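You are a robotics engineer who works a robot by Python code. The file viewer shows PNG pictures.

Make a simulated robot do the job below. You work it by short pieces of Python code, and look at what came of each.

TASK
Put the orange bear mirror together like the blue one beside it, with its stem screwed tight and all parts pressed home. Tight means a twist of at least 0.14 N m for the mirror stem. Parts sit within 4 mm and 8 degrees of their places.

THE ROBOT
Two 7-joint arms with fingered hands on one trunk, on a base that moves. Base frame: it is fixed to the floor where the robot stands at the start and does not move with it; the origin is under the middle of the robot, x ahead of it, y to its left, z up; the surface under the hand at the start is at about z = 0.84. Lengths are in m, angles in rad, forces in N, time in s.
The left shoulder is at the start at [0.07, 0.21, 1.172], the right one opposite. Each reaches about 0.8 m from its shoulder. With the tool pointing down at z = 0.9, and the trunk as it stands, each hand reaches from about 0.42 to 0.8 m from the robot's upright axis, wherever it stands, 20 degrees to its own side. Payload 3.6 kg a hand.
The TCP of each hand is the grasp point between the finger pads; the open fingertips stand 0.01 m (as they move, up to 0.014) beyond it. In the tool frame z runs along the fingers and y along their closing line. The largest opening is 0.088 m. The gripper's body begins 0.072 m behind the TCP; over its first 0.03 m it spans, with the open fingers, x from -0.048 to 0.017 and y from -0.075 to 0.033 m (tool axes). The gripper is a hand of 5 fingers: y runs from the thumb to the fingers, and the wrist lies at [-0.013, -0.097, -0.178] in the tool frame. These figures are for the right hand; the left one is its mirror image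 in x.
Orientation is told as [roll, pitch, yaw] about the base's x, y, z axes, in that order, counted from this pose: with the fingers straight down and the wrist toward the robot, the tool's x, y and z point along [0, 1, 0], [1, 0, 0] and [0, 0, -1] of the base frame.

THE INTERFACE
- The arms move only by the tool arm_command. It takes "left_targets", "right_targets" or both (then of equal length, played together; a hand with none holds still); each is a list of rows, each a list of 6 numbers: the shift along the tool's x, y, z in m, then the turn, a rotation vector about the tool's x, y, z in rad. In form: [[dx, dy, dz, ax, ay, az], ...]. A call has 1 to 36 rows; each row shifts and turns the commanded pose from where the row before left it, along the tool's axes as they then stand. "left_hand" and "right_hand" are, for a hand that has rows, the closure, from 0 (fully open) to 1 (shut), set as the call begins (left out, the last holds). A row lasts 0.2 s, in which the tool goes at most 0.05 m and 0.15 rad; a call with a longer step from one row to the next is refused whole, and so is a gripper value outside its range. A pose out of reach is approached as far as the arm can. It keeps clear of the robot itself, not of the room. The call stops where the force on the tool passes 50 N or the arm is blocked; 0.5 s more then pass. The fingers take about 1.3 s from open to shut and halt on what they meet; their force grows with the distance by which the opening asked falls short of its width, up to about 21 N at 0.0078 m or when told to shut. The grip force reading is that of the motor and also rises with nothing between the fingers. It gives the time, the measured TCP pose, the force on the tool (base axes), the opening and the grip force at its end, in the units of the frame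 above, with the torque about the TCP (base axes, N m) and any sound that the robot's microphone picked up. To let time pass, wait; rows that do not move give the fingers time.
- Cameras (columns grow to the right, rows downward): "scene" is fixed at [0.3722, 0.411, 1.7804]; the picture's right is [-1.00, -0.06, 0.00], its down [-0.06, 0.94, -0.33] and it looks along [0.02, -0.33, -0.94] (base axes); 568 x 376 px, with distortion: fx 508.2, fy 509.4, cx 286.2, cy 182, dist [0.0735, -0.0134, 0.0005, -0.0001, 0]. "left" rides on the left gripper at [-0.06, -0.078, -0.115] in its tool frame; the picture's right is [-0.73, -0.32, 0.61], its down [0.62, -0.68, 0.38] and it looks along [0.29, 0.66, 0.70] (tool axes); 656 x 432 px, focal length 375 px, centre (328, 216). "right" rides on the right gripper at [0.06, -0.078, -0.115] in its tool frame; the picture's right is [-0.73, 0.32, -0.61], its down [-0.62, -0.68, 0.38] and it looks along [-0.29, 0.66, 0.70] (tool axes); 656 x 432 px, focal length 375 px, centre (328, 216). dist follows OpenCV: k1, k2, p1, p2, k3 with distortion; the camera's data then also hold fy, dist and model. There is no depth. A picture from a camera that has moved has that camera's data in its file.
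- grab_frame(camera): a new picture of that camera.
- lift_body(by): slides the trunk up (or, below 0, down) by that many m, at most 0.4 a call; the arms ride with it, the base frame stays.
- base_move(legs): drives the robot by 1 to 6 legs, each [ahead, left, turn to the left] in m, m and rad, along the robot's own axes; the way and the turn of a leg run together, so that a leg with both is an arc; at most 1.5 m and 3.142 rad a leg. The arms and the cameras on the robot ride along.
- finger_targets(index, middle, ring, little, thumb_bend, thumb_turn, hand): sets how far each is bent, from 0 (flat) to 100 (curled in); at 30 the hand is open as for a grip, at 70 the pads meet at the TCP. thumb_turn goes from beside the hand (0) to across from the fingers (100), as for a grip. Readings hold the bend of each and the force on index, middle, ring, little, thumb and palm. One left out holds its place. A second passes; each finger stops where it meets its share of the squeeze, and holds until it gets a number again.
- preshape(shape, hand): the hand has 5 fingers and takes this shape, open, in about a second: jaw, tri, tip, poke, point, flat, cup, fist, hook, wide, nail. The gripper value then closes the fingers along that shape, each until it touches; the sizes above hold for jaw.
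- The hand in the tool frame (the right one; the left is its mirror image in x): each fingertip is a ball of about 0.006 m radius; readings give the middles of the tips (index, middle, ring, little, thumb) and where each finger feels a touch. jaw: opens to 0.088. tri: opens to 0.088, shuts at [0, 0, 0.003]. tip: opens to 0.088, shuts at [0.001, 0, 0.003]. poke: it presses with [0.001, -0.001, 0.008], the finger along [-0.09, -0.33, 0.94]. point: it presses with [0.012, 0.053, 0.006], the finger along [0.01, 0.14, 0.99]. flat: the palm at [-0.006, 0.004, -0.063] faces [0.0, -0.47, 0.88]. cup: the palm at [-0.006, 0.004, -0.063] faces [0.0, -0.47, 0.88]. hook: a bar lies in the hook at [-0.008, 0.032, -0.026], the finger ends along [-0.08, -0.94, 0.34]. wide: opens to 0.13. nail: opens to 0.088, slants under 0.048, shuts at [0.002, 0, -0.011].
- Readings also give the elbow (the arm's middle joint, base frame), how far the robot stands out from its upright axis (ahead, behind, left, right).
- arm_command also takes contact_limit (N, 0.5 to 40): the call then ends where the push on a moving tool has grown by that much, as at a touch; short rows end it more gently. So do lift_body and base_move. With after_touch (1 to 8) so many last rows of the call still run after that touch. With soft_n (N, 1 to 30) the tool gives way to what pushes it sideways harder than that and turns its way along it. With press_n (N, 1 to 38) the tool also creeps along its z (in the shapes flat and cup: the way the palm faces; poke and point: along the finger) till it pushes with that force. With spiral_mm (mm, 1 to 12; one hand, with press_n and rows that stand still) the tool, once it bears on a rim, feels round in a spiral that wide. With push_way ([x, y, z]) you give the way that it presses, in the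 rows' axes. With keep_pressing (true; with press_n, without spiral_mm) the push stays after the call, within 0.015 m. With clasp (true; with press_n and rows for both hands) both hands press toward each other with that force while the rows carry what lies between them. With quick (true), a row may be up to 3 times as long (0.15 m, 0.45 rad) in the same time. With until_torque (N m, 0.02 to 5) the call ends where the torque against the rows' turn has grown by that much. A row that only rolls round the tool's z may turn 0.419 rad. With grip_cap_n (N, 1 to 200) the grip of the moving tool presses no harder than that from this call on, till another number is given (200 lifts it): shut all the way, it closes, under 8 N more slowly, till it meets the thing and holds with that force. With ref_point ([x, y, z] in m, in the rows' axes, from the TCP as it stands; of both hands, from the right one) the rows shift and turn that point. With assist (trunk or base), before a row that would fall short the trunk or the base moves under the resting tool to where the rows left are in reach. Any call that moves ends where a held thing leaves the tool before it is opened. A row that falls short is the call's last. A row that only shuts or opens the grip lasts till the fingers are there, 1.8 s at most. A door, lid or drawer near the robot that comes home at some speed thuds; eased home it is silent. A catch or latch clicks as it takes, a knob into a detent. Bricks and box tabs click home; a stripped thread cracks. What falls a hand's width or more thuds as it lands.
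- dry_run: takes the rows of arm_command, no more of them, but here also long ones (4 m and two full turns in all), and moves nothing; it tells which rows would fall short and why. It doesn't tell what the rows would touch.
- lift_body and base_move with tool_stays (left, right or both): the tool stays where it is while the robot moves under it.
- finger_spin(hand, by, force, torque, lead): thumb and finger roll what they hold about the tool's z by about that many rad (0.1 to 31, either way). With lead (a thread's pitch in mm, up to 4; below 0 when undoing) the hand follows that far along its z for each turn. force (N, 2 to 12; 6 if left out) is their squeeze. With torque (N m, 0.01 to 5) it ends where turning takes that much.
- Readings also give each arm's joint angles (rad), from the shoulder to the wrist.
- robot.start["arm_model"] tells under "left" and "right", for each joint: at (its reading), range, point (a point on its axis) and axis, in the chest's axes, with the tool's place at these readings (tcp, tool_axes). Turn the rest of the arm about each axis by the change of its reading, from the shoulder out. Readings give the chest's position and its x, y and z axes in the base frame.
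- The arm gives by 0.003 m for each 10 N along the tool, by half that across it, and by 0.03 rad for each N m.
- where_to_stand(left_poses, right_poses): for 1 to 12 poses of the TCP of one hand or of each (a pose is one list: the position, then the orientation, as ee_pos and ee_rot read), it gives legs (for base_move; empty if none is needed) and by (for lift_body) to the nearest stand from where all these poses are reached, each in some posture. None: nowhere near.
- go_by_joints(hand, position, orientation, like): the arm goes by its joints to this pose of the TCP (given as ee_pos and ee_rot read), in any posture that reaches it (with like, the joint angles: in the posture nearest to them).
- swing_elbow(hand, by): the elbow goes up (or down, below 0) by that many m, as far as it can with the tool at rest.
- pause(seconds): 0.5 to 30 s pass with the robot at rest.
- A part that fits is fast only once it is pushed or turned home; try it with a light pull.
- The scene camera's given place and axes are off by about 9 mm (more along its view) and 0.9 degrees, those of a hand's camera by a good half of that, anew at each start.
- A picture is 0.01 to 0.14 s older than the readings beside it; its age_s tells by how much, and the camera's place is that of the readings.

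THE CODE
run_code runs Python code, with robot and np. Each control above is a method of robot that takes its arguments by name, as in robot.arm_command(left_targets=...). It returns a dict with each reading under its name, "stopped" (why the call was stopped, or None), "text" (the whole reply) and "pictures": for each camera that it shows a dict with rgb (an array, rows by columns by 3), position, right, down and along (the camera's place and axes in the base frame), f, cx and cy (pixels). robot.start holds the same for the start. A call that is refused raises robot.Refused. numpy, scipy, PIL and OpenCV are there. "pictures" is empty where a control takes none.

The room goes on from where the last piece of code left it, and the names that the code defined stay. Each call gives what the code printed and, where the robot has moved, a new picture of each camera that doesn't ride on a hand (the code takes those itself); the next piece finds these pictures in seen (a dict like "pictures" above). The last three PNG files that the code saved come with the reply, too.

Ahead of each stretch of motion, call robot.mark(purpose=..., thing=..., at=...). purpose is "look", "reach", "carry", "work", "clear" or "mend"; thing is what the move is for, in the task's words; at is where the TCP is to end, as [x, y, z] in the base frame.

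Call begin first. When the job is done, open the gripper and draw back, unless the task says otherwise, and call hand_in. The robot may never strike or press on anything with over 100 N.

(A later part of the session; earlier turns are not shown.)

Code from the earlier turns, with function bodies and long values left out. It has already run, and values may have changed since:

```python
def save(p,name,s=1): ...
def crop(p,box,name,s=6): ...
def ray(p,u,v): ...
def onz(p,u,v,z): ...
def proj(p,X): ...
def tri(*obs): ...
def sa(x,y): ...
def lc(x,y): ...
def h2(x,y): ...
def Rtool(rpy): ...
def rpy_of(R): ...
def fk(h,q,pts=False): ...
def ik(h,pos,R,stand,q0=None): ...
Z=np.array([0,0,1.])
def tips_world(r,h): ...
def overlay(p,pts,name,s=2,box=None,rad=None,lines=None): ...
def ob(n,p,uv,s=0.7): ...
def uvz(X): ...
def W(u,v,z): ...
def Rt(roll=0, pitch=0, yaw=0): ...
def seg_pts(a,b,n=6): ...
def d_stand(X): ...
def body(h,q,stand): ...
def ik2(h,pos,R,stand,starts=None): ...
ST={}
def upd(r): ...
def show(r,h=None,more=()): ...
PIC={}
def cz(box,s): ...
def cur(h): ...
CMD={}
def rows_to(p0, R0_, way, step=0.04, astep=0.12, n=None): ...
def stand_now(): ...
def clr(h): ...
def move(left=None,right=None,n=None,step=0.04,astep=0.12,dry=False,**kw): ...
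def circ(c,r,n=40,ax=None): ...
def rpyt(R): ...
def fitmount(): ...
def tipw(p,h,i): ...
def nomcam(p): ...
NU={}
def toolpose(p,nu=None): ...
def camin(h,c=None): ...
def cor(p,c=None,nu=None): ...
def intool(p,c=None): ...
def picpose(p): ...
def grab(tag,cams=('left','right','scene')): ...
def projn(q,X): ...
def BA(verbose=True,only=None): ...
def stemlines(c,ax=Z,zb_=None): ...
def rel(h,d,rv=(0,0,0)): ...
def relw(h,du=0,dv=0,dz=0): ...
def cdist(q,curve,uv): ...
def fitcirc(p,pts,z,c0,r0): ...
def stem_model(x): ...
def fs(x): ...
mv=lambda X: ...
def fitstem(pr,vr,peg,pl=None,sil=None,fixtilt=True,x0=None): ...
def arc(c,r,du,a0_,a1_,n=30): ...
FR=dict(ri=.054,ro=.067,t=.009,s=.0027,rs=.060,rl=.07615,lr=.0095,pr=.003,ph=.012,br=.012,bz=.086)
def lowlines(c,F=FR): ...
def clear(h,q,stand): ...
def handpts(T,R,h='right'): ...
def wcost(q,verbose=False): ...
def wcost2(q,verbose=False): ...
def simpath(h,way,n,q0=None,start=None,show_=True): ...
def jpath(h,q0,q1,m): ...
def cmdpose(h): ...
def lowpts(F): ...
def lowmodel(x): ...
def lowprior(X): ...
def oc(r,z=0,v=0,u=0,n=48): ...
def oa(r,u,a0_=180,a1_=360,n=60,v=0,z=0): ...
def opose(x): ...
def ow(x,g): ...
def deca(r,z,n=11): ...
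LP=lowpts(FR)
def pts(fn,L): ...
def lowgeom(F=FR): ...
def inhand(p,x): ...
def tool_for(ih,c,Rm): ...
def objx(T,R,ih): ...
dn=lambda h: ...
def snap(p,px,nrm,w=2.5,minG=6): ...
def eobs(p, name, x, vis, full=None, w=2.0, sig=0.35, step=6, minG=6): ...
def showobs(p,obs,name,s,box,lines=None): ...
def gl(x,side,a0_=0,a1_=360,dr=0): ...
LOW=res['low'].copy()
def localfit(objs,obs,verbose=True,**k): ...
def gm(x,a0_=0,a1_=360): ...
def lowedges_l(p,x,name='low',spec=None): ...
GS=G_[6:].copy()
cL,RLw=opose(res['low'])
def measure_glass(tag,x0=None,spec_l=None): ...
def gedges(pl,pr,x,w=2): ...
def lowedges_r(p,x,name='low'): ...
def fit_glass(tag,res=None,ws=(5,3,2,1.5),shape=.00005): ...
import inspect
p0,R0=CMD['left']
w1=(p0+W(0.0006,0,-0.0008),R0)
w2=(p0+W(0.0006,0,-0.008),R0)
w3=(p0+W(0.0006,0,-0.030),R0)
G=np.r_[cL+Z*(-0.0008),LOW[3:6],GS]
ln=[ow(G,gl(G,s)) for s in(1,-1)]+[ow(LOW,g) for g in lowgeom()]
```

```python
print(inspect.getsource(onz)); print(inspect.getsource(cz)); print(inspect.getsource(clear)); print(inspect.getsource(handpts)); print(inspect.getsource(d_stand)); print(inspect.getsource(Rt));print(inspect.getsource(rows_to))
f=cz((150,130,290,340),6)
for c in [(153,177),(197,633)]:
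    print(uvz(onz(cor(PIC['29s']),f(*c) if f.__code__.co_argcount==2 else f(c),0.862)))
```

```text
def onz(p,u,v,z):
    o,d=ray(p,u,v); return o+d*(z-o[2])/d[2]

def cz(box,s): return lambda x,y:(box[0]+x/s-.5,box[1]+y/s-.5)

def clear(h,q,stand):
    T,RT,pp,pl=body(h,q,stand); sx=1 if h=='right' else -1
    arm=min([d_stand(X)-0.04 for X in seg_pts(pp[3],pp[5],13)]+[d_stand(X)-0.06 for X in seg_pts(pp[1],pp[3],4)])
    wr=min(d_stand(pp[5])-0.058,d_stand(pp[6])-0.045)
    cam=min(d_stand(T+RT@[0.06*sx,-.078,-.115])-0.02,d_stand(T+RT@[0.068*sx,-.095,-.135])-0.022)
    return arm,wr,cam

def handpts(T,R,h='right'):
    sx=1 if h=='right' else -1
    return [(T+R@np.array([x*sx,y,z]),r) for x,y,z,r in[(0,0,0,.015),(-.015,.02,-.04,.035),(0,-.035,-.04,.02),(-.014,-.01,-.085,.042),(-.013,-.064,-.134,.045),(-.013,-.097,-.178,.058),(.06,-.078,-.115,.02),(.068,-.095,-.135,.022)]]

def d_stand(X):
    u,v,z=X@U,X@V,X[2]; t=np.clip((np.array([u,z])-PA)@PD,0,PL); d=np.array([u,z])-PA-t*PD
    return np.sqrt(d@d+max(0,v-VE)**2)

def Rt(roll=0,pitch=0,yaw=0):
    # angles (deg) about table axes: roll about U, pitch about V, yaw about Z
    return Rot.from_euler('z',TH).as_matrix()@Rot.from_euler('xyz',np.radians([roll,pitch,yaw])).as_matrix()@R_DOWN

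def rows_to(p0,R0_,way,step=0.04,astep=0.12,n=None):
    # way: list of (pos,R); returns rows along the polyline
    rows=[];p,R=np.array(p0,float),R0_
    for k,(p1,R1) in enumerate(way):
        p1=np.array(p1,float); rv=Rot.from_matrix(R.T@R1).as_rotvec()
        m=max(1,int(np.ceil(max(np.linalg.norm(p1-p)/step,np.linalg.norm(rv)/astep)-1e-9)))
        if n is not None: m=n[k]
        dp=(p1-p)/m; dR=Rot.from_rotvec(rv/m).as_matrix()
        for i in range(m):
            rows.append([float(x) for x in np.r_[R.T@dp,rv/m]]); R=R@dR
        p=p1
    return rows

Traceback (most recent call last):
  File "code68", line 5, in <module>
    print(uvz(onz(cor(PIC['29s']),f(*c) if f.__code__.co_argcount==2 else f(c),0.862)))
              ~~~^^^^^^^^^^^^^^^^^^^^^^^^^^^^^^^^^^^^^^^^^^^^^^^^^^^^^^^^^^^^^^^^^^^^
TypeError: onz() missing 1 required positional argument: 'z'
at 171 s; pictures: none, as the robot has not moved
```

```python
for c in [(153,177),(197,633)]:
    print(uvz(onz(cor(PIC['29s']),*f(*c),0.862)))
print(uvz(onz(cor(PIC['29l']),935/2-.5,146/2-.5,0.862)))
for c in [(571,600),(597,792)]:
    print('ear',uvz(onz(cor(PIC['29s']),*f(*c),0.882)))
print(ST['left_elbow'] if 'left_elbow' in ST else [k for k in ST])
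print(stand_now())
# trial path
CMD['left']=cur('left')
for roll,pit in [(-15,0),(-20,-5),(-10,0)]:
    Rg=Rt(roll,pit,0)
    print(roll,pit)
    way=[(W(0.33,0.14,1.11),CMD['left'][1]),(W(0.45,0.09,1.11),Rt(roll/2,pit/2,6)),(W(0.575,-0.02,0.99),Rg),(W(0.588,-0.023,0.912),Rg)]
    out=simpath('left',way,[2,3,4,2])
```

```text
[ 0.5896 -0.0979  0.862 ]
[0.589  0.0543 0.862 ]
[0.5869 0.0537 0.862 ]
ear [0.4746 0.0671 0.882 ]
ear [0.4745 0.1258 0.882 ]
[0.2195, 0.3882, 1.4375]
(-0.0916, 0.1991, -0.067, 1.2333)
-15 0
[0.33  0.14  1.081] e0.0 [0.216 0.17  0.147] 0.123 [ 2.4  0.1 -2.2  2.3  1.6 -1.2  2.5]
[0.33 0.14 1.11] e0.0 [0.235 0.187 0.165] 0.128 [ 2.5  0.2 -2.1  2.3  1.7 -1.2  2.4]
[0.37  0.123 1.11 ] e0.0 [0.212 0.163 0.142] 0.102 [ 2.5  0.2 -2.2  2.2  1.6 -1.2  2.3]
[0.41  0.107 1.11 ] e0.0 [0.193 0.144 0.126] 0.087 [ 2.4  0.2 -2.2  2.1  1.5 -1.1  2.2]
[0.45 0.09 1.11] e0.0 [0.179 0.133 0.118] 0.082 [ 2.3  0.2 -2.2  1.9  1.5 -1.1  2.1]
[0.481 0.062 1.08 ] e0.0 [0.139 0.098 0.087] 0.065 [ 2.2  0.2 -2.3  1.8  1.4 -1.   2.1]
[0.512 0.035 1.05 ] e0.0 [0.104 0.073 0.071] 0.071 [ 2.1  0.1 -2.3  1.6  1.3 -0.9  2. ]
[0.544 0.008 1.02 ] e0.0 [0.08  0.062 0.071] 0.062 [ 1.9  0.1 -2.2  1.4  1.3 -0.9  1.9]
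[ 0.575 -0.02   0.99 ] e0.0 [0.073 0.055 0.078] 0.055 [ 1.8  0.  -2.2  1.1  1.3 -0.8  1.8]
[ 0.582 -0.022  0.951] e0.0 [0.063 0.045 0.076] 0.045 [ 1.7 -0.  -2.2  1.   1.2 -0.8  1.8]
[ 0.588 -0.023  0.912] e0.0 [0.063 0.05  0.09 ] 0.05 [ 1.5 -0.1 -2.2  0.9  1.2 -0.7  1.8]
-20 -5
[0.33  0.14  1.081] e0.0 [0.216 0.17  0.147] 0.123 [ 2.4  0.1 -2.2  2.3  1.6 -1.2  2.5]
[0.33 0.14 1.11] e0.0 [0.235 0.187 0.165] 0.128 [ 2.5  0.2 -2.1  2.3  1.7 -1.2  2.4]
[0.37  0.123 1.11 ] e0.0 [0.213 0.164 0.144] 0.102 [ 2.5  0.2 -2.2  2.2  1.6 -1.2  2.3]
[0.41  0.107 1.11 ] e0.0 [0.194 0.145 0.127] 0.087 [ 2.4  0.2 -2.2  2.1  1.5 -1.1  2.3]
[0.45 0.09 1.11] e0.0 [0.179 0.133 0.118] 0.082 [ 2.3  0.2 -2.3  2.   1.4 -1.   2.2]
[0.481 0.062 1.08 ] e0.0 [0.137 0.096 0.085] 0.064 [ 2.2  0.2 -2.3  1.8  1.3 -1.   2.2]
[0.512 0.035 1.05 ] e0.0 [0.1   0.069 0.064] 0.064 [ 2.1  0.1 -2.3  1.7  1.2 -0.9  2.2]
[0.544 0.008 1.02 ] e0.0 [0.071 0.053 0.059] 0.053 [ 1.9  0.1 -2.3  1.5  1.1 -0.8  2.1]
[ 0.575 -0.02   0.99 ] e0.0 [0.059 0.041 0.064] 0.042 [ 1.8  0.  -2.2  1.2  1.1 -0.8  2.1]
[ 0.582 -0.022  0.951] e0.0 [0.054 0.036 0.064] 0.036 [ 1.7  0.  -2.2  1.2  1.  -0.7  2.1]
[ 0.588 -0.023  0.912] e0.0 [0.063 0.046 0.081] 0.046 [ 1.6 -0.  -2.2  1.   0.9 -0.7  2. ]
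-10 0
[0.33  0.14  1.081] e0.0 [0.216 0.17  0.147] 0.123 [ 2.4  0.1 -2.2  2.3  1.6 -1.2  2.5]
[0.33 0.14 1.11] e0.0 [0.235 0.187 0.165] 0.128 [ 2.5  0.2 -2.1  2.3  1.7 -1.2  2.4]
[0.37  0.123 1.11 ] e0.0 [0.211 0.162 0.141] 0.102 [ 2.5  0.2 -2.2  2.2  1.6 -1.2  2.3]
[0.41  0.107 1.11 ] e0.0 [0.191 0.142 0.123] 0.087 [ 2.4  0.2 -2.2  2.   1.5 -1.1  2.2]
[0.45 0.09 1.11] e0.0 [0.176 0.13  0.114] 0.081 [ 2.3  0.2 -2.2  1.9  1.5 -1.1  2.1]
[0.481 0.062 1.08 ] e0.0 [0.136 0.095 0.085] 0.064 [ 2.2  0.1 -2.3  1.7  1.4 -1.   2. ]
[0.512 0.035 1.05 ] e0.0 [0.102 0.07  0.069] 0.069 [ 2.1  0.1 -2.3  1.6  1.4 -1.   2. ]
[0.544 0.008 1.02 ] e0.0 [0.078 0.06  0.069] 0.06 [ 1.9  0.  -2.3  1.3  1.4 -0.9  1.9]
[ 0.575 -0.02   0.99 ] e0.0 [0.072 0.054 0.077] 0.054 [ 1.8 -0.  -2.2  1.1  1.4 -0.9  1.7]
[ 0.582 -0.022  0.951] e0.0 [0.059 0.043 0.077] 0.043 [ 1.6 -0.1 -2.2  1.   1.3 -0.8  1.7]
[ 0.588 -0.023  0.912] e0.0 [0.055 0.047 0.091] 0.047 [ 1.5 -0.1 -2.2  0.8  1.3 -0.8  1.6]
at 171 s; pictures: none, as the robot has not moved
```

```python
for t in ['16l','17l','18l','19l','20l','21l','22l','23l','24l','25l','26l','27l','29l']:
    s=PIC[t]['st'];T,R=toolpose(PIC[t])
    print(t,s.get('time'),uvz(T),rpyt(R),'gap',s.get('left_finger_gap'),'grip',s.get('left_grip_force'),s.get('left_finger forces'),s.get('left_touch'))
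    print('     ',[ (k,s[k]) for k in s if k.startswith('left') and ('tip' in k or 'bend' in k)])
```

```text
16l 142.1 [ 0.5189 -0.0256  0.8766] [-7.18 10.12 -5.04] gap 0.0369 grip 0.0 [0.0, 0.0, 0.0, 0.0, 0.0, 0.0] [None, [0.0084, 0.0906, -0.0138], None, None, None]
      [('left_bend', [53.0, 53.0, 95.0, 96.0, 53.0, 100.0]), ('left_fingertips', [[-0.0065, 0.0238, 0.0028], [0.0088, 0.0254, 0.0021], [0.0223, -0.0054, -0.0458], [0.0301, -0.0065, -0.0523], [-0.0002, -0.0245, 0.0028]])]
17l 144.5 [ 0.5197 -0.027   0.875 ] [-7.17 10.08 -4.99] gap 0.0128 grip 17.9 [8.8, 8.4, 0.0, 0.0, 15.9, 0.0] [[-0.008, 0.009, 0.0023], [0.0072, 0.0096, 0.0038], None, None, [-0.0002, -0.0096, 0.003]]
      [('left_bend', [64.0, 65.0, 100.0, 100.0, 63.0, 100.0]), ('left_fingertips', [[-0.0082, 0.012, 0.0029], [0.0066, 0.0118, 0.0029], [0.0212, -0.0059, -0.0532], [0.0298, -0.0056, -0.0583], [0.0, -0.013, 0.0019]])]
18l 149.4 [0.3288 0.1407 0.9743] [-7.2   6.89 -1.92] gap 0.0123 grip 18.7 [8.4, 8.2, 0.0, 0.0, 16.7, 0.0] [[-0.0085, 0.0076, 0.0025], [0.0085, 0.0078, 0.0029], None, None, [-0.0001, -0.0102, 0.0018]]
      [('left_bend', [65.0, 65.0, 100.0, 100.0, 63.0, 100.0]), ('left_fingertips', [[-0.0082, 0.012, 0.0029], [0.0078, 0.0101, 0.0029], [0.0212, -0.0052, -0.0559], [0.0315, -0.0053, -0.059], [0.0, -0.013, 0.0019]])]
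19l 150.4 [0.3299 0.1406 0.9639] [-7.63  2.84 -2.03] gap 0.0123 grip 18.5 [8.4, 8.3, 0.1, 0.1, 16.6, 0.1] [[-0.0082, 0.0086, 0.003], [0.0077, 0.0075, 0.0029], None, None, [0.0001, -0.01, 0.0023]]
      [('left_bend', [65.0, 65.0, 100.0, 100.0, 63.0, 100.0]), ('left_fingertips', [[-0.0082, 0.012, 0.0029], [0.0078, 0.0101, 0.0029], [0.0212, -0.0052, -0.0559], [0.0315, -0.0053, -0.059], [0.0, -0.013, 0.0019]])]
20l 153.2 [0.3314 0.1405 0.9459] [-7.66  2.74 -2.04] gap 0.0125 grip 17.9 [8.5, 10.7, 0.0, 0.1, 17.2, 0.0] [[-0.0057, 0.0082, 0.0032], [0.0046, 0.0073, 0.0057], None, None, [-0.0005, -0.0101, 0.0024]]
      [('left_bend', [65.0, 66.0, 100.0, 100.0, 63.0, 100.0]), ('left_fingertips', [[-0.0062, 0.0111, 0.003], [0.007, 0.0109, 0.0031], [0.0216, -0.0044, -0.0547], [0.0315, -0.0053, -0.059], [-0.0014, -0.0146, 0.002]])]
21l 154.4 [0.3325 0.142  0.945 ] [-7.69  2.52 -2.05] gap 0.0124 grip 18.2 [8.3, 10.6, 0.1, 0.1, 18.0, 0.0] [[-0.006, 0.0079, 0.0037], [0.0055, 0.0081, 0.0053], None, None, [-0.0003, -0.0092, 0.0023]]
      [('left_bend', [65.0, 66.0, 100.0, 100.0, 63.0, 100.0]), ('left_fingertips', [[-0.0062, 0.0111, 0.003], [0.0071, 0.0104, 0.0027], [0.0216, -0.0044, -0.0547], [0.0315, -0.0053, -0.059], [-0.0014, -0.0146, 0.002]])]
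22l 156.5 [0.3435 0.1402 1.022 ] [-7.23  2.12 -2.01] gap 0.0347 grip 0.1 [0.0, 0.0, 0.1, 0.0, 0.0, 0.0] [[-0.006, 0.0079, 0.0037], [0.0055, 0.0081, 0.0053], None, None, [-0.0003, -0.0092, 0.0023]]
      [('left_bend', [54.0, 54.0, 95.0, 96.0, 55.0, 100.0]), ('left_fingertips', [[-0.0068, 0.0227, 0.0043], [0.0085, 0.0234, 0.0034], [0.0217, -0.0063, -0.0464], [0.0303, -0.0059, -0.0521], [0.0002, -0.0239, 0.0038]])]
23l 158.6 [0.5785 0.1507 0.992 ] [ 0.52 -2.65  0.  ] gap 0.027 grip 0.1 [0.0, 0.0, 0.0, 0.1, 0.0, 0.1] [[-0.006, 0.0079, 0.0037], [0.0055, 0.0081, 0.0053], None, None, [-0.0003, -0.0092, 0.0023]]
      [('left_bend', [57.0, 57.0, 95.0, 96.0, 58.0, 100.0]), ('left_fingertips', [[-0.0061, 0.0203, 0.0026], [0.0082, 0.0203, 0.0033], [0.0217, -0.0063, -0.0464], [0.0296, -0.0071, -0.0518], [-0.0005, -0.0215, 0.003]])]
24l 159.9 [0.5756 0.1489 0.9552] [-0.06 -3.21  0.52] gap 0.027 grip 0.2 [0.1, 0.0, 0.0, 0.0, 0.0, 0.0] [[-0.006, 0.0079, 0.0037], [0.0055, 0.0081, 0.0053], None, None, [-0.0003, -0.0092, 0.0023]]
      [('left_bend', [57.0, 57.0, 95.0, 96.0, 58.0, 100.0]), ('left_fingertips', [[-0.0061, 0.0203, 0.0026], [0.0082, 0.0203, 0.0033], [0.0217, -0.0063, -0.0464], [0.0296, -0.0071, -0.0518], [-0.0005, -0.0215, 0.003]])]
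25l 161.6 [0.5751 0.1482 0.9555] [-0.14 -3.19  0.73] gap 0.0 grip 9.7 [9.0, 2.3, 0.0, 0.1, 9.9, 0.0] [[-0.0073, 0.0002, 0.0043], [0.0071, -0.0006, 0.003], None, None, [0.0001, -0.0037, 0.0025]]
      [('left_bend', [67.0, 71.0, 97.0, 98.0, 69.0, 100.0]), ('left_fingertips', [[-0.0067, 0.0034, 0.0045], [0.0069, 0.0042, 0.0037], [0.0207, -0.0056, -0.0484], [0.0298, -0.0063, -0.0541], [-0.0002, -0.0086, 0.0028]])]
26l 166.3 [0.3345 0.1363 1.092 ] [-0.1   0.11  0.6 ] gap 0.0 grip 9.9 [6.3, 4.4, 0.0, 0.1, 10.7, 0.0] [[-0.0069, -0.0011, 0.0035], [0.0082, 0.0033, 0.0035], None, None, [0.0002, -0.0027, 0.0013]]
      [('left_bend', [68.0, 70.0, 100.0, 100.0, 69.0, 100.0]), ('left_fingertips', [[-0.008, 0.0029, 0.0033], [0.0072, 0.006, 0.0032], [0.0213, -0.0038, -0.0553], [0.0311, -0.0037, -0.0591], [0.0007, -0.0068, 0.0017]])]
27l 167.6 [0.3301 0.1442 1.084 ] [-0.5  -1.15 12.49] gap 0.0 grip 10.4 [7.1, 4.1, 0.0, 0.0, 11.3, 0.1] [[-0.0069, -0.0012, 0.004], [0.0077, 0.0018, 0.0026], None, None, [-0.0003, -0.0028, 0.0016]]
      [('left_bend', [68.0, 70.0, 100.0, 100.0, 69.0, 100.0]), ('left_fingertips', [[-0.008, 0.0029, 0.0033], [0.0072, 0.006, 0.0032], [0.0213, -0.0038, -0.0553], [0.0311, -0.0037, -0.0591], [0.0001, -0.0067, 0.0018]])]
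29l 171.2 [0.3306 0.1408 1.0513] [ 0.03 -0.11 11.78] gap 0.0 grip 10.2 [7.0, 4.7, 0.1, 0.0, 11.4, 0.0] [[-0.0075, -0.0006, 0.0041], [0.0075, 0.0017, 0.0024], None, None, [-0.0007, -0.0029, 0.0017]]
      [('left_bend', [68.0, 70.0, 100.0, 100.0, 69.0, 100.0]), ('left_fingertips', [[-0.008, 0.0029, 0.0033], [0.0072, 0.006, 0.0032], [0.0213, -0.0038, -0.0553], [0.0311, -0.0037, -0.0591], [0.0001, -0.0067, 0.0018]])]
at 171 s; pictures: none, as the robot has not moved
```

```python
def d_asm(X,top=0.064):
    # distance to the assembled mirror (disc with lugs and, later, ears)
    q=RLw.T@(X-cL); r=np.hypot(q[1],q[2]); 
    d1=np.hypot(max(0,r-(top if q[2]>0 else .071)),max(0,abs(q[0])-.009))
    d2=min(np.linalg.norm(q-[0,s*.0763,0])-.013 for s in(1,-1))
    return min(d1,d2)
def asmclear(out,h='left',top=.064):
    o=[]
    for p,R,q in out:
        T,RT,pp,pl=body(h,q,stand_now())
        o.append((round(min(d_asm(X,top)-rr for X,rr in handpts(p,R,h)),3),round(min(d_asm(X,top)-0.045 for X in seg_pts(pp[3],pp[5],13)),3)))
    return o
TOPc=W(0.588,-0.022,0.849)
RgT=Rt(-12,-1,-2.5)
p0,R0=cur('left')
way=[(p0+Z*0.045,R0),(W(0.375,0.128,1.118),Rt(-2,0,9)),(W(0.47,0.085,1.10),Rt(-6,0,5)),(W(0.555,0.005,1.02),Rt(-11,-1,-1)),(W(0.583,-0.016,0.962),RgT)]
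CMD['left']=(p0,R0)
out=simpath('left',way,[2,2,3,4,3]);print(asmclear(out))
robot.mark(purpose="work",thing="mirror glass",at=list(map(float,p0)))
r=robot.arm_command(left_targets=[[0]*6]*4,press_n=6,push_way=dn('left'));show(r,'left');CMD['left']=cur('left')
```

```text
[0.33  0.14  1.075] e0.0 [0.212 0.166 0.143] 0.122 [ 2.4  0.1 -2.2  2.3  1.6 -1.2  2.5]
[0.33  0.14  1.097] e0.0 [0.227 0.179 0.157] 0.126 [ 2.5  0.1 -2.1  2.3  1.6 -1.2  2.4]
[0.352 0.134 1.108] e0.0 [0.221 0.173 0.151] 0.116 [ 2.5  0.2 -2.2  2.2  1.6 -1.2  2.3]
[0.375 0.128 1.118] e0.0 [0.218 0.169 0.148] 0.107 [ 2.5  0.2 -2.2  2.2  1.6 -1.2  2.2]
[0.407 0.114 1.112] e0.0 [0.197 0.149 0.128] 0.093 [ 2.4  0.2 -2.2  2.1  1.5 -1.1  2.2]
[0.438 0.099 1.106] e0.0 [0.179 0.133 0.113] 0.084 [ 2.3  0.2 -2.3  2.   1.5 -1.1  2.1]
[0.47  0.085 1.1  ] e0.0 [0.164 0.122 0.105] 0.08 [ 2.3  0.2 -2.3  1.8  1.5 -1.1  2. ]
[0.491 0.065 1.08 ] e0.0 [0.139 0.1   0.087] 0.073 [ 2.2  0.2 -2.3  1.7  1.4 -1.   2. ]
[0.512 0.045 1.06 ] e0.0 [0.115 0.083 0.076] 0.076 [ 2.1  0.1 -2.3  1.6  1.4 -1.   2. ]
[0.534 0.025 1.04 ] e0.0 [0.096 0.074 0.073] 0.073 [ 2.   0.1 -2.2  1.5  1.3 -0.9  1.9]
[0.555 0.005 1.02 ] e0.0 [0.083 0.065 0.073] 0.065 [ 1.9  0.1 -2.2  1.3  1.3 -0.9  1.8]
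[ 0.564 -0.002  1.001] e0.0 [0.074 0.056 0.069] 0.056 [ 1.8  0.  -2.2  1.2  1.3 -0.9  1.8]
[ 0.574 -0.009  0.981] e0.0 [0.068 0.05  0.069] 0.05 [ 1.7  0.  -2.2  1.2  1.2 -0.8  1.8]
[ 0.583 -0.016  0.962] e0.0 [0.067 0.049 0.074] 0.049 [ 1.7 -0.  -2.2  1.   1.2 -0.8  1.7]
[(np.float64(-0.014), np.float64(0.154)), (np.float64(0.008), np.float64(0.175)), (np.float64(0.021), np.float64(0.176)), (np.float64(0.042), np.float64(0.181)), (np.float64(0.064), np.float64(0.17)), (np.float64(0.081), np.float64(0.164)), (np.float64(0.102), np.float64(0.161)), (np.float64(0.114), np.float64(0.147)), (np.float64(0.121), np.float64(0.137)), (np.float64(0.12), np.float64(0.133)), (np.float64(0.121), np.float64(0.13)), (np.float64(0.117), np.float64(0.12)), (np.float64(0.115), np.float64(0.11)), (np.float64(0.116), np.float64(0.099))]
t 172.3 stopped: None
left uvz [0.3297 0.1406 1.0516] rpy [-0.  -0.2 11.9] F [0.7, 0.6, 3.3] M [0.01, -0.03, -0.05] gap 0.0 grip 10.4 ff [7.3, 4.6, 0.0, 0.1, 11.4, 0.0] q [2.354, 0.075, -2.187, 2.293, 1.499, -1.237, 2.569]
  > left_mean force: [0.03, 0.62, 2.5]
  > left_touch: [[-0.007, -0.0003, 0.0039], [0.0081, 0.0033, 0.0026], -, -, [-0.0003, -0.0031, 0.0018]]
  > right_mean force: [0.06, 0.23, -0.4]
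  > left joints allow a turn about the tool's z of: [1.571, -1.396]
at 172 s; pictures: scene
```

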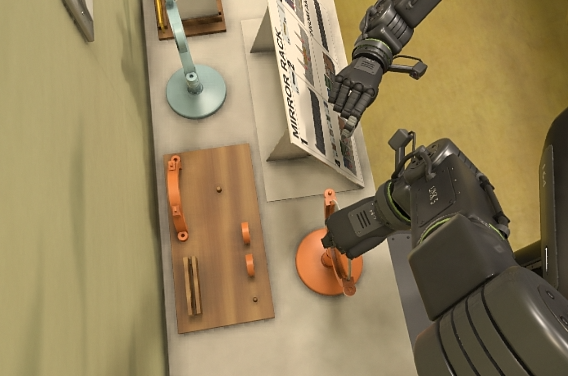

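```python
p0,R0=CMD['left']
robot.mark(purpose="clear",thing="mirror glass",at=list(map(float,p0+Z*0.047)))
r=move(left=[(p0,R0),(p0+Z*0.047,R0)],n=[2,2],left_hand=0.6,grip_cap_n=200)
way=[(W(0.375,0.128,1.118),Rt(-2,0,9)),(W(0.47,0.085,1.10),Rt(-6,0,5)),(W(0.555,0.005,1.02),Rt(-11,-1,-1)),(W(0.583,-0.016,0.962),RgT)]
robot.mark(purpose="reach",thing="top frame half",at=list(map(float,W(0.588,-0.022,0.913))))
r=move(left=way,n=[2,3,4,3])
grab('30')
crop(PIC['30l'],(0,0,656,432),'a.png',2);crop(PIC['30r'],(0,120,320,432),'b.png',3)
```

```text
t 175.8 stopped: None
left uvz [0.3279 0.1368 1.0961] rpy [ 0.  -0.1 11.9] F [-0.4, -0.3, 0.2] M [0.02, -0.02, 0.01] gap 0.0352 grip 0.1 ff [0.1, 0.1, 0.0, 0.1, 0.0, 0.0] q [2.466, 0.122, -2.126, 2.274, 1.637, -1.248, 2.442]
  > left joints allow a turn about the tool's z of: [1.396, -1.396]
t 178.9 stopped: None
left uvz [ 0.5829 -0.016   0.9611] rpy [-11.7  -0.8  -2.6] F [0.3, 0.5, -0.4] M [-0.03, 0.01, 0.02] gap 0.0352 grip 0.0 ff [0.0, 0.0, 0.0, 0.1, 0.0, 0.0] q [1.618, 0.035, -2.046, 1.061, 1.126, -0.894, 1.674]
  > left joints allow a turn about the tool's z of: [0.698, -0.698]
at 179 s; pictures: scene, a.png, b.png
```

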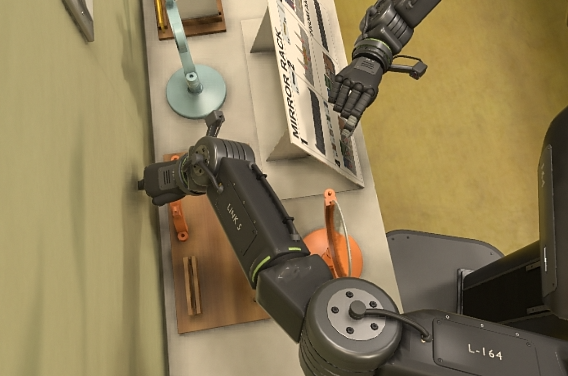

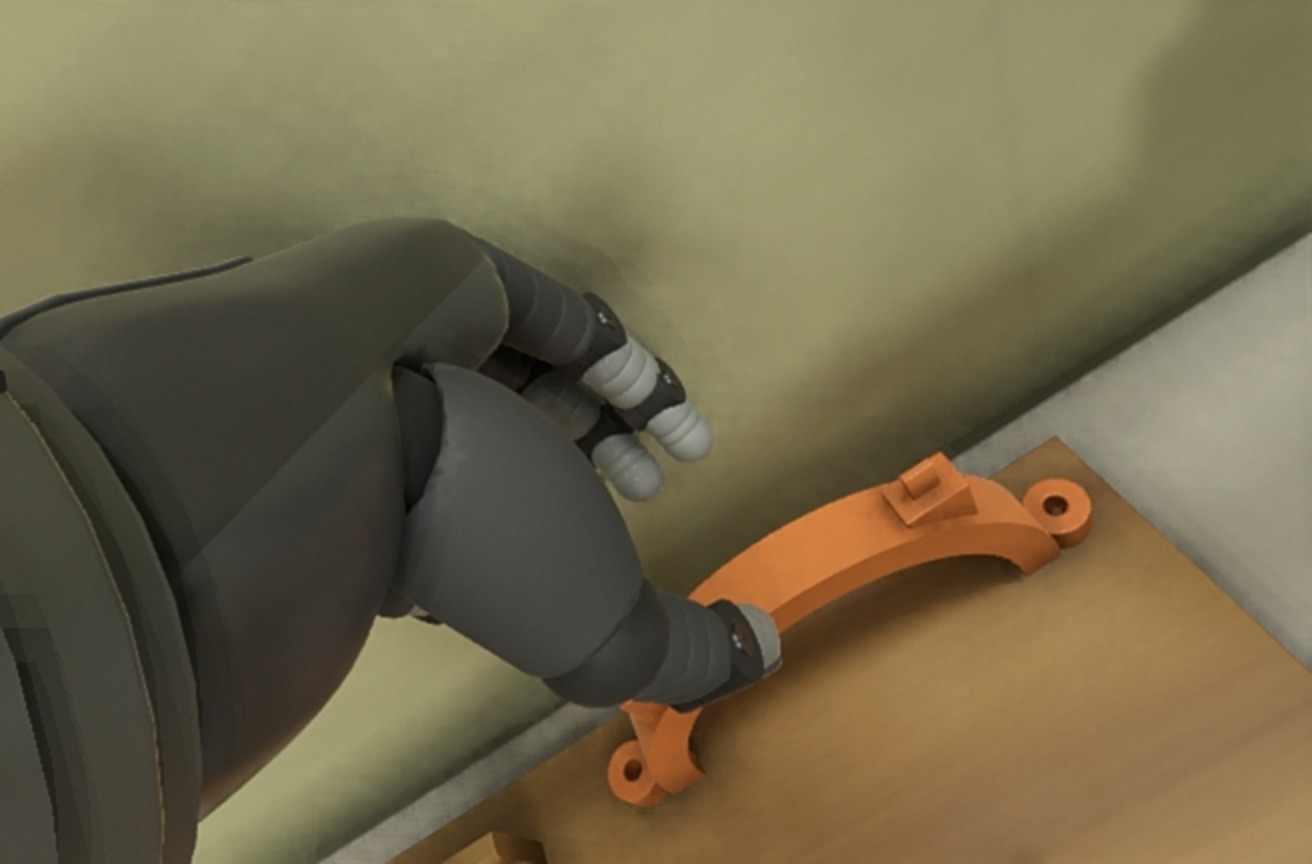

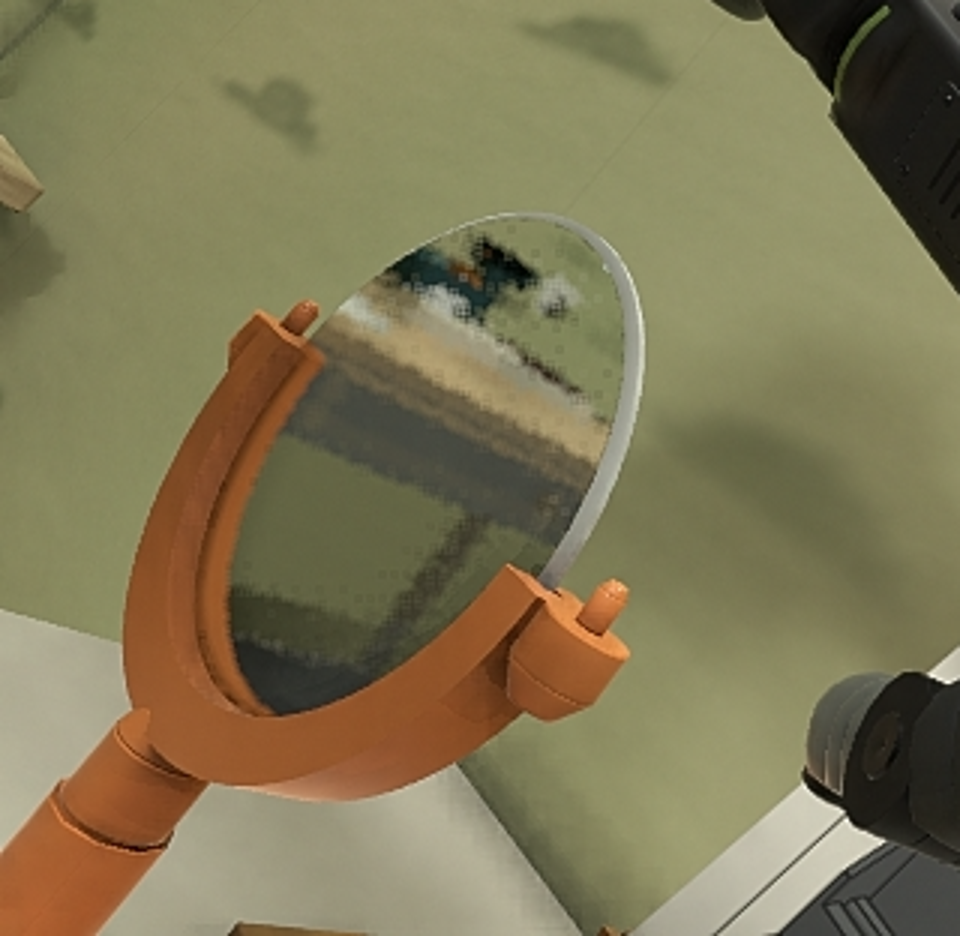

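```python
crop(PIC['30l'],(430,210,560,300),'a.png',10);crop(PIC['30l'],(290,330,380,420),'b.png',10)
print(FR, LP)
```

```text
{'ri': np.float64(0.058115696821508196), 'ro': np.float64(0.07021430956119164), 't': np.float64(0.008938193710734604), 's': np.float64(0.0025639493316902315), 'rs': np.float64(0.06367346130717995), 'rl': np.float64(0.07626693150190705), 'lr': 0.009, 'pr': 0.003, 'ph': np.float64(0.008782777561854149), 'br': np.float64(0.0110859355343321), 'bz': np.float64(0.08819384048047574)} {'fLin': array([-0.00893819,  0.0581157 ,  0.        ]), 'fLon': array([-0.00893819,  0.07021431,  0.        ]), 'sLn': array([-0.00256395,  0.0581157 ,  0.        ]), 'sLno': array([-0.00256395,  0.06367346,  0.        ]), 'fLif': array([0.00893819, 0.0581157 , 0.        ]), 'fLof': array([0.00893819, 0.07021431, 0.        ]), 'sLf': array([0.00256395, 0.0581157 , 0.        ]), 'sLfo': array([0.00256395, 0.06367346, 0.        ]), 'lowL': array([0.        , 0.07626693, 0.00878278]), 'fRin': array([-0.00893819, -0.0581157 ,  0.        ]), 'fRon': array([-0.00893819, -0.07021431,  0.        ]), 'sRn': array([-0.00256395, -0.0581157 ,  0.        ]), 'sRno': array([-0.00256395, -0.06367346,  0.        ]), 'fRif': array([ 0.00893819, -0.0581157 ,  0.        ]), 'fRof': array([ 0.00893819, -0.07021431,  0.        ]), 'sRf': array([ 0.00256395, -0.0581157 ,  0.        ]), 'sRfo': array([ 0.00256395, -0.06367346,  0.        ]), 'lowR': array([ 0.        , -0.07626693,  0.00878278]), 'foot': array([ 0.        ,  0.        , -0.08819384])}
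at 179 s; pictures: a.png, b.png
```

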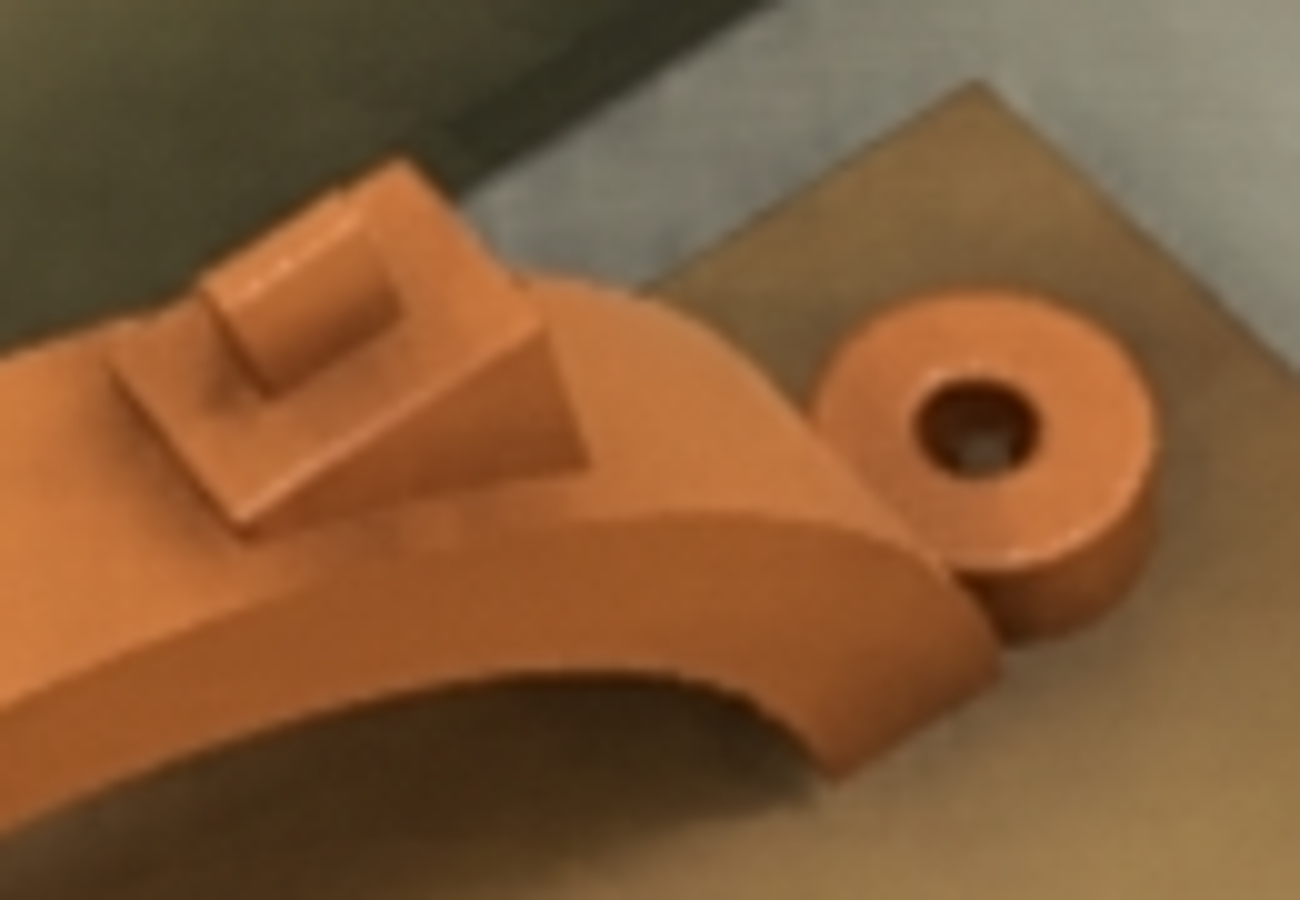

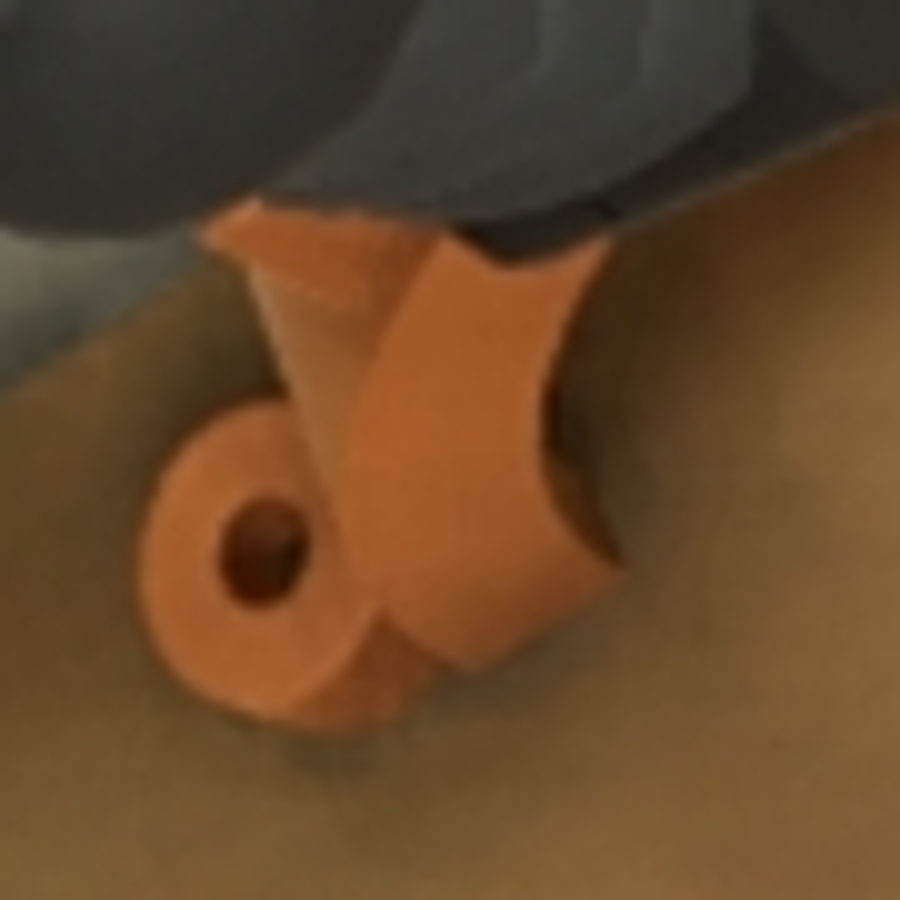

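```python
# top half: x[6:]= hl, sv, sz, su, sw, tu, tw, th
TS0=np.array([.012,.045,.062,.007,.009,.002,.005,.007])
def seat(x,sg,du,dv): return np.array([du*x[9],sg*x[7]+dv*x[10],x[8]])
def tab(x,sg,du,dv,up): return np.array([du*x[11],sg*x[7]+dv*x[12],x[8]+up*x[13]])
def topgeom(x):
    L=[]
    for du in(-FR['t'],FR['t']): L+=[oa(FR['ri'],du,0,180),oa(FR['ro'],du,0,180)]
    for sg in(1,-1):
        L+=[oc(FR['lr'],x[6],sg*FR['rl']),oc(.0033,x[6],sg*FR['rl']),oc(FR['lr'],0,sg*FR['rl'])]
        L.append(np.array([[du*FR['t'],sg*FR[r],0] for r,du in[('ri',-1),('ro',-1),('ro',1),('ri',1),('ri',-1)]]))
        sq=[(-1,-1),(-1,1),(1,1),(1,-1),(-1,-1)]
        L+=[np.array([seat(x,sg,a,b) for a,b in sq])]+[np.array([tab(x,sg,a,b,k) for a,b in sq]) for k in(0,1)]
    return L
p=PIC['30l'];fa=cz((430,210),10);fb=cz((290,330),10)
A_=lambda f,x,y:np.array(f(x,y))
obT=[(p,'top',lambda x:np.array([0,-FR['rl'],x[6]]),A_(fa,977,428),.4),(p,'top',lambda x:np.array([0,FR['rl'],x[6]]),A_(fb,264,552),.4),
 (p,'top',LP['fRin'],A_(fa,835,783),.5),(p,'top',LP['fRon'],A_(fa,1003,672),.6),(p,'top',LP['fLin'],A_(fb,626,572),.5),(p,'top',LP['fLon'],A_(fb,475,672),.7)]
for (a,b),px in {(-1,1):(243,525),(-1,-1):(545,322),(1,-1):(400,157),(1,1):(107,357)}.items():
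    obT.append((p,'top',(lambda a,b:lambda x:seat(x,-1,a,b))(a,b),A_(fa,*px),.5))
for (a,b,k),px in {(-1,1,0):(272,395),(-1,-1,0):(402,302),(1,1,1):(198,280),(1,-1,1):(345,188),(-1,1,1):(224,308),(-1,-1,1):(368,214)}.items():
    obT.append((p,'top',(lambda a,b,k:lambda x:tab(x,-1,a,b,k))(a,b,k),A_(fa,*px),.9))
ps=PIC['29s']
obS=[(ps,'top',lambda x:np.array([0,-FR['rl'],x[6]]),A_(f,153,177),.5),(ps,'top',lambda x:np.array([0,FR['rl'],x[6]]),A_(f,197,633),.5),
 (ps,'top',lambda x:tab(x,-1,0,0,1),A_(f,127,205),1.2),(ps,'top',lambda x:tab(x,1,0,0,1),A_(f,152,473),1.2)]
x0=np.r_[TOPc,0,0,0,TS0];sg0=np.r_[.01,.01,.001,.003,.003,.05,[.004]*8]
resT,C,ix=localfit({'top':(x0,sg0)},obT+obS,sn=(.001,.002))
def topedges(p,x,spec,w=2): return sum([eobs(p,'top',x,oa(FR[r],u*FR['t'],a0_,a1_),oa(FR[r],u*FR['t'],0,180),w=w) for r,u,a0_,a1_ in spec],[])
oe=topedges(p,resT['top'],[('ri',-1,85,175),('ro',-1,80,170),('ro',1,75,120),('ri',-1,3,40)])
resT,C,ix=localfit({'top':(x0,sg0)},obT+obS+oe,sn=(.001,.002))
TOP=resT['top']
showobs(p,obT+oe,'a.png',5,(290,210,560,420),[ow(TOP,g) for g in topgeom(TOP)])
```

```text
cost 4.3
30l:0.1 30l:0.1 30l:0.4 30l:0.3 30l:0.2 30l:0.3 30l:0.3 30l:0.3 30l:0.3 30l:0.4 30l:0.6 30l:0.4 30l:0.2 30l:0.1 30l:0.1 30l:0.1 29s:0.1 29s:0.1 29s:0.7 29s:0.2
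top [ 0.5894 -0.0224  0.8493] [0.01 0.01 0.03] [0.0113 0.0433 0.0629 0.0059 0.0087 0.001  0.004  0.0095] sd [0.79 0.8  0.76] [0.16 0.17 0.16]
nu {'29s': [0.0, -0.1, 0.1, 0.0, 0.0, 0.0], '30l': [-0.0, 0.1, -0.4, -0.0, -0.0, 0.0]}
cost 11.4
30l:0.1 30l:0.0 30l:0.5 30l:0.6 30l:0.4 30l:0.2 30l:0.3 30l:0.3 30l:0.2 30l:0.4 30l:0.6 30l:0.4 30l:0.2 30l:0.1 30l:0.1 30l:0.1 29s:0.1 29s:0.1 29s:0.7 29s:0.2 30l:0.3 30l:0.2 30l:0.4 30l:0.2
top [ 0.5894 -0.0223  0.8488] [-0.05 -0.1  -0.03] [0.0119 0.0433 0.0638 0.0059 0.0087 0.001  0.004  0.0095] sd [0.78 0.79 0.71] [0.15 0.14 0.14]
nu {'29s': [-0.0, -0.1, 0.1, -0.0, 0.0, 0.0], '30l': [-0.0, 0.2, -0.3, 0.0, 0.0, 0.0]}
at 179 s; pictures: a.png
```

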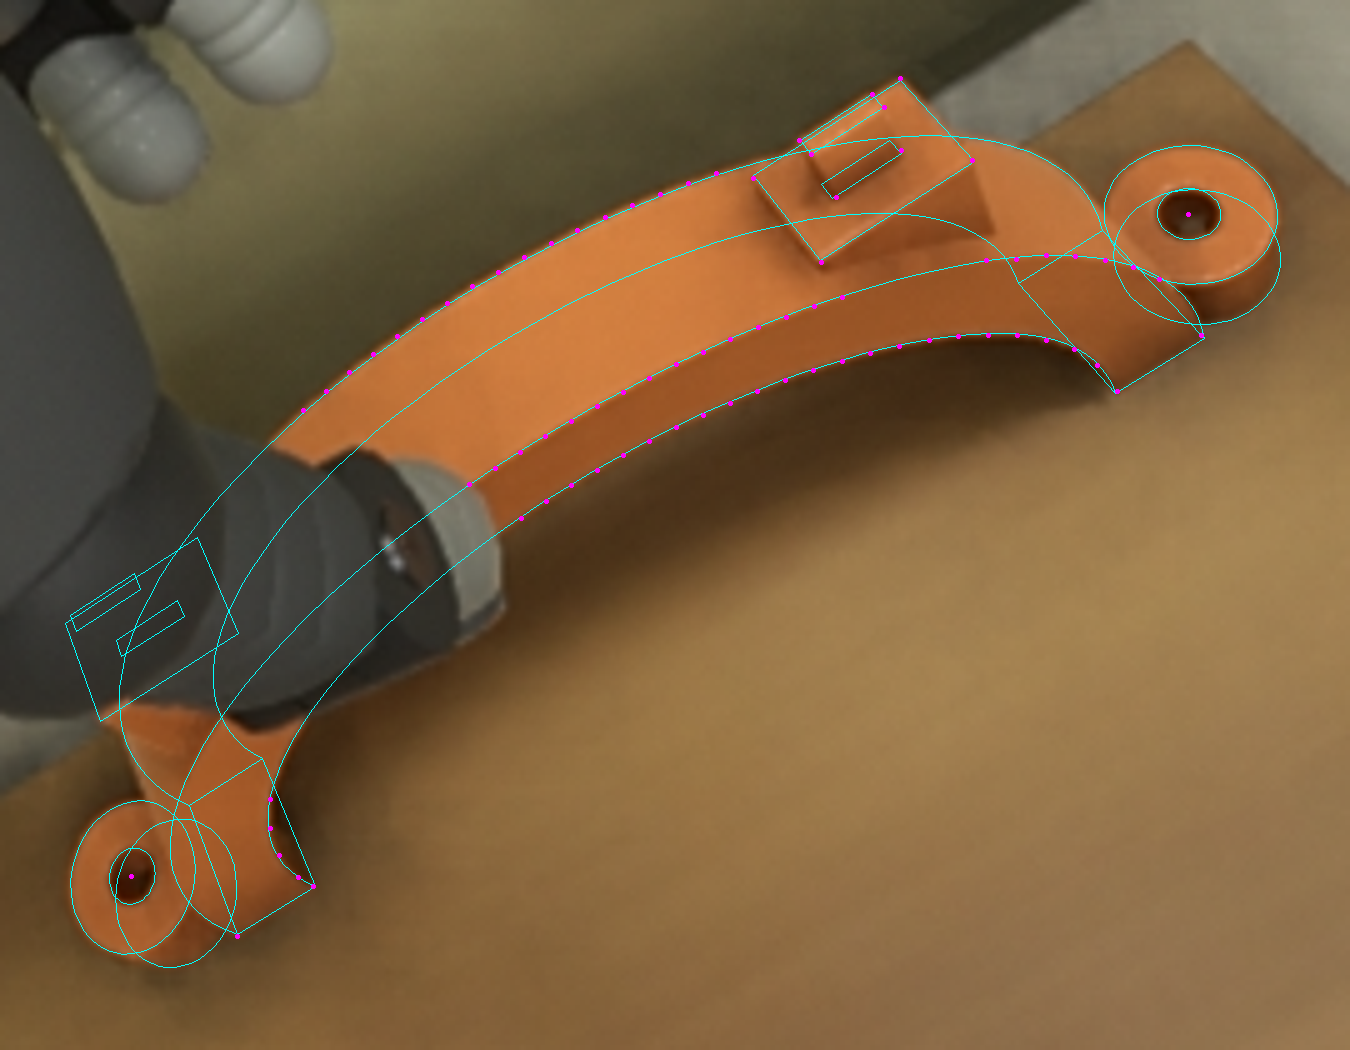

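```python
cT,RTw=opose(TOP)
RgT=Rt(-11,0,-2.0)
gT=cT+Z*0.0638-RgT@np.array([0,-0.0002,0.003])
print(uvz(gT))
CMD['left']=(CMD['left'][0],CMD['left'][1])
robot.mark(purpose="reach",thing="top frame half",at=list(map(float,gT)))
r=move(left=[(gT+Z*0.02,RgT),(gT,RgT)],n=[3,3],contact_limit=4)
grab('31',('left',))
p=PIC['31l']
showobs(p,[],'a.png',3,(230,120,656,432),[ow(TOP,g) for g in topgeom(TOP)])
```

```text
[ 0.5896 -0.0217  0.9156]
t 180.9 stopped: stopped in row 5 (left hand): the force on the tool changed by as much as was asked; the commanded pose now lies on the row's line, as far along as the tool got
left uvz [ 0.5882 -0.0218  0.9349] rpy [-10.8  -0.2  -1.8] F [-3.8, -2.1, -0.8] M [0.01, -0.03, 0.03] gap 0.0345 grip 0.0 ff [0.0, 3.9, 0.0, 0.0, 0.0, 0.1] q [1.557, -0.024, -2.059, 0.932, 1.154, -0.864, 1.621]
  > left_touch: [-, [0.0069, 0.0504, -0.0279], -, -, -]
  > left joints allow a turn about the tool's z of: [0.698, -0.524]
  > stopped in row 5 (left hand): the force on the tool changed by as much as was asked; the commanded pose now lies on the row's line, as far along as the tool got
at 181 s; pictures: scene, a.png
```

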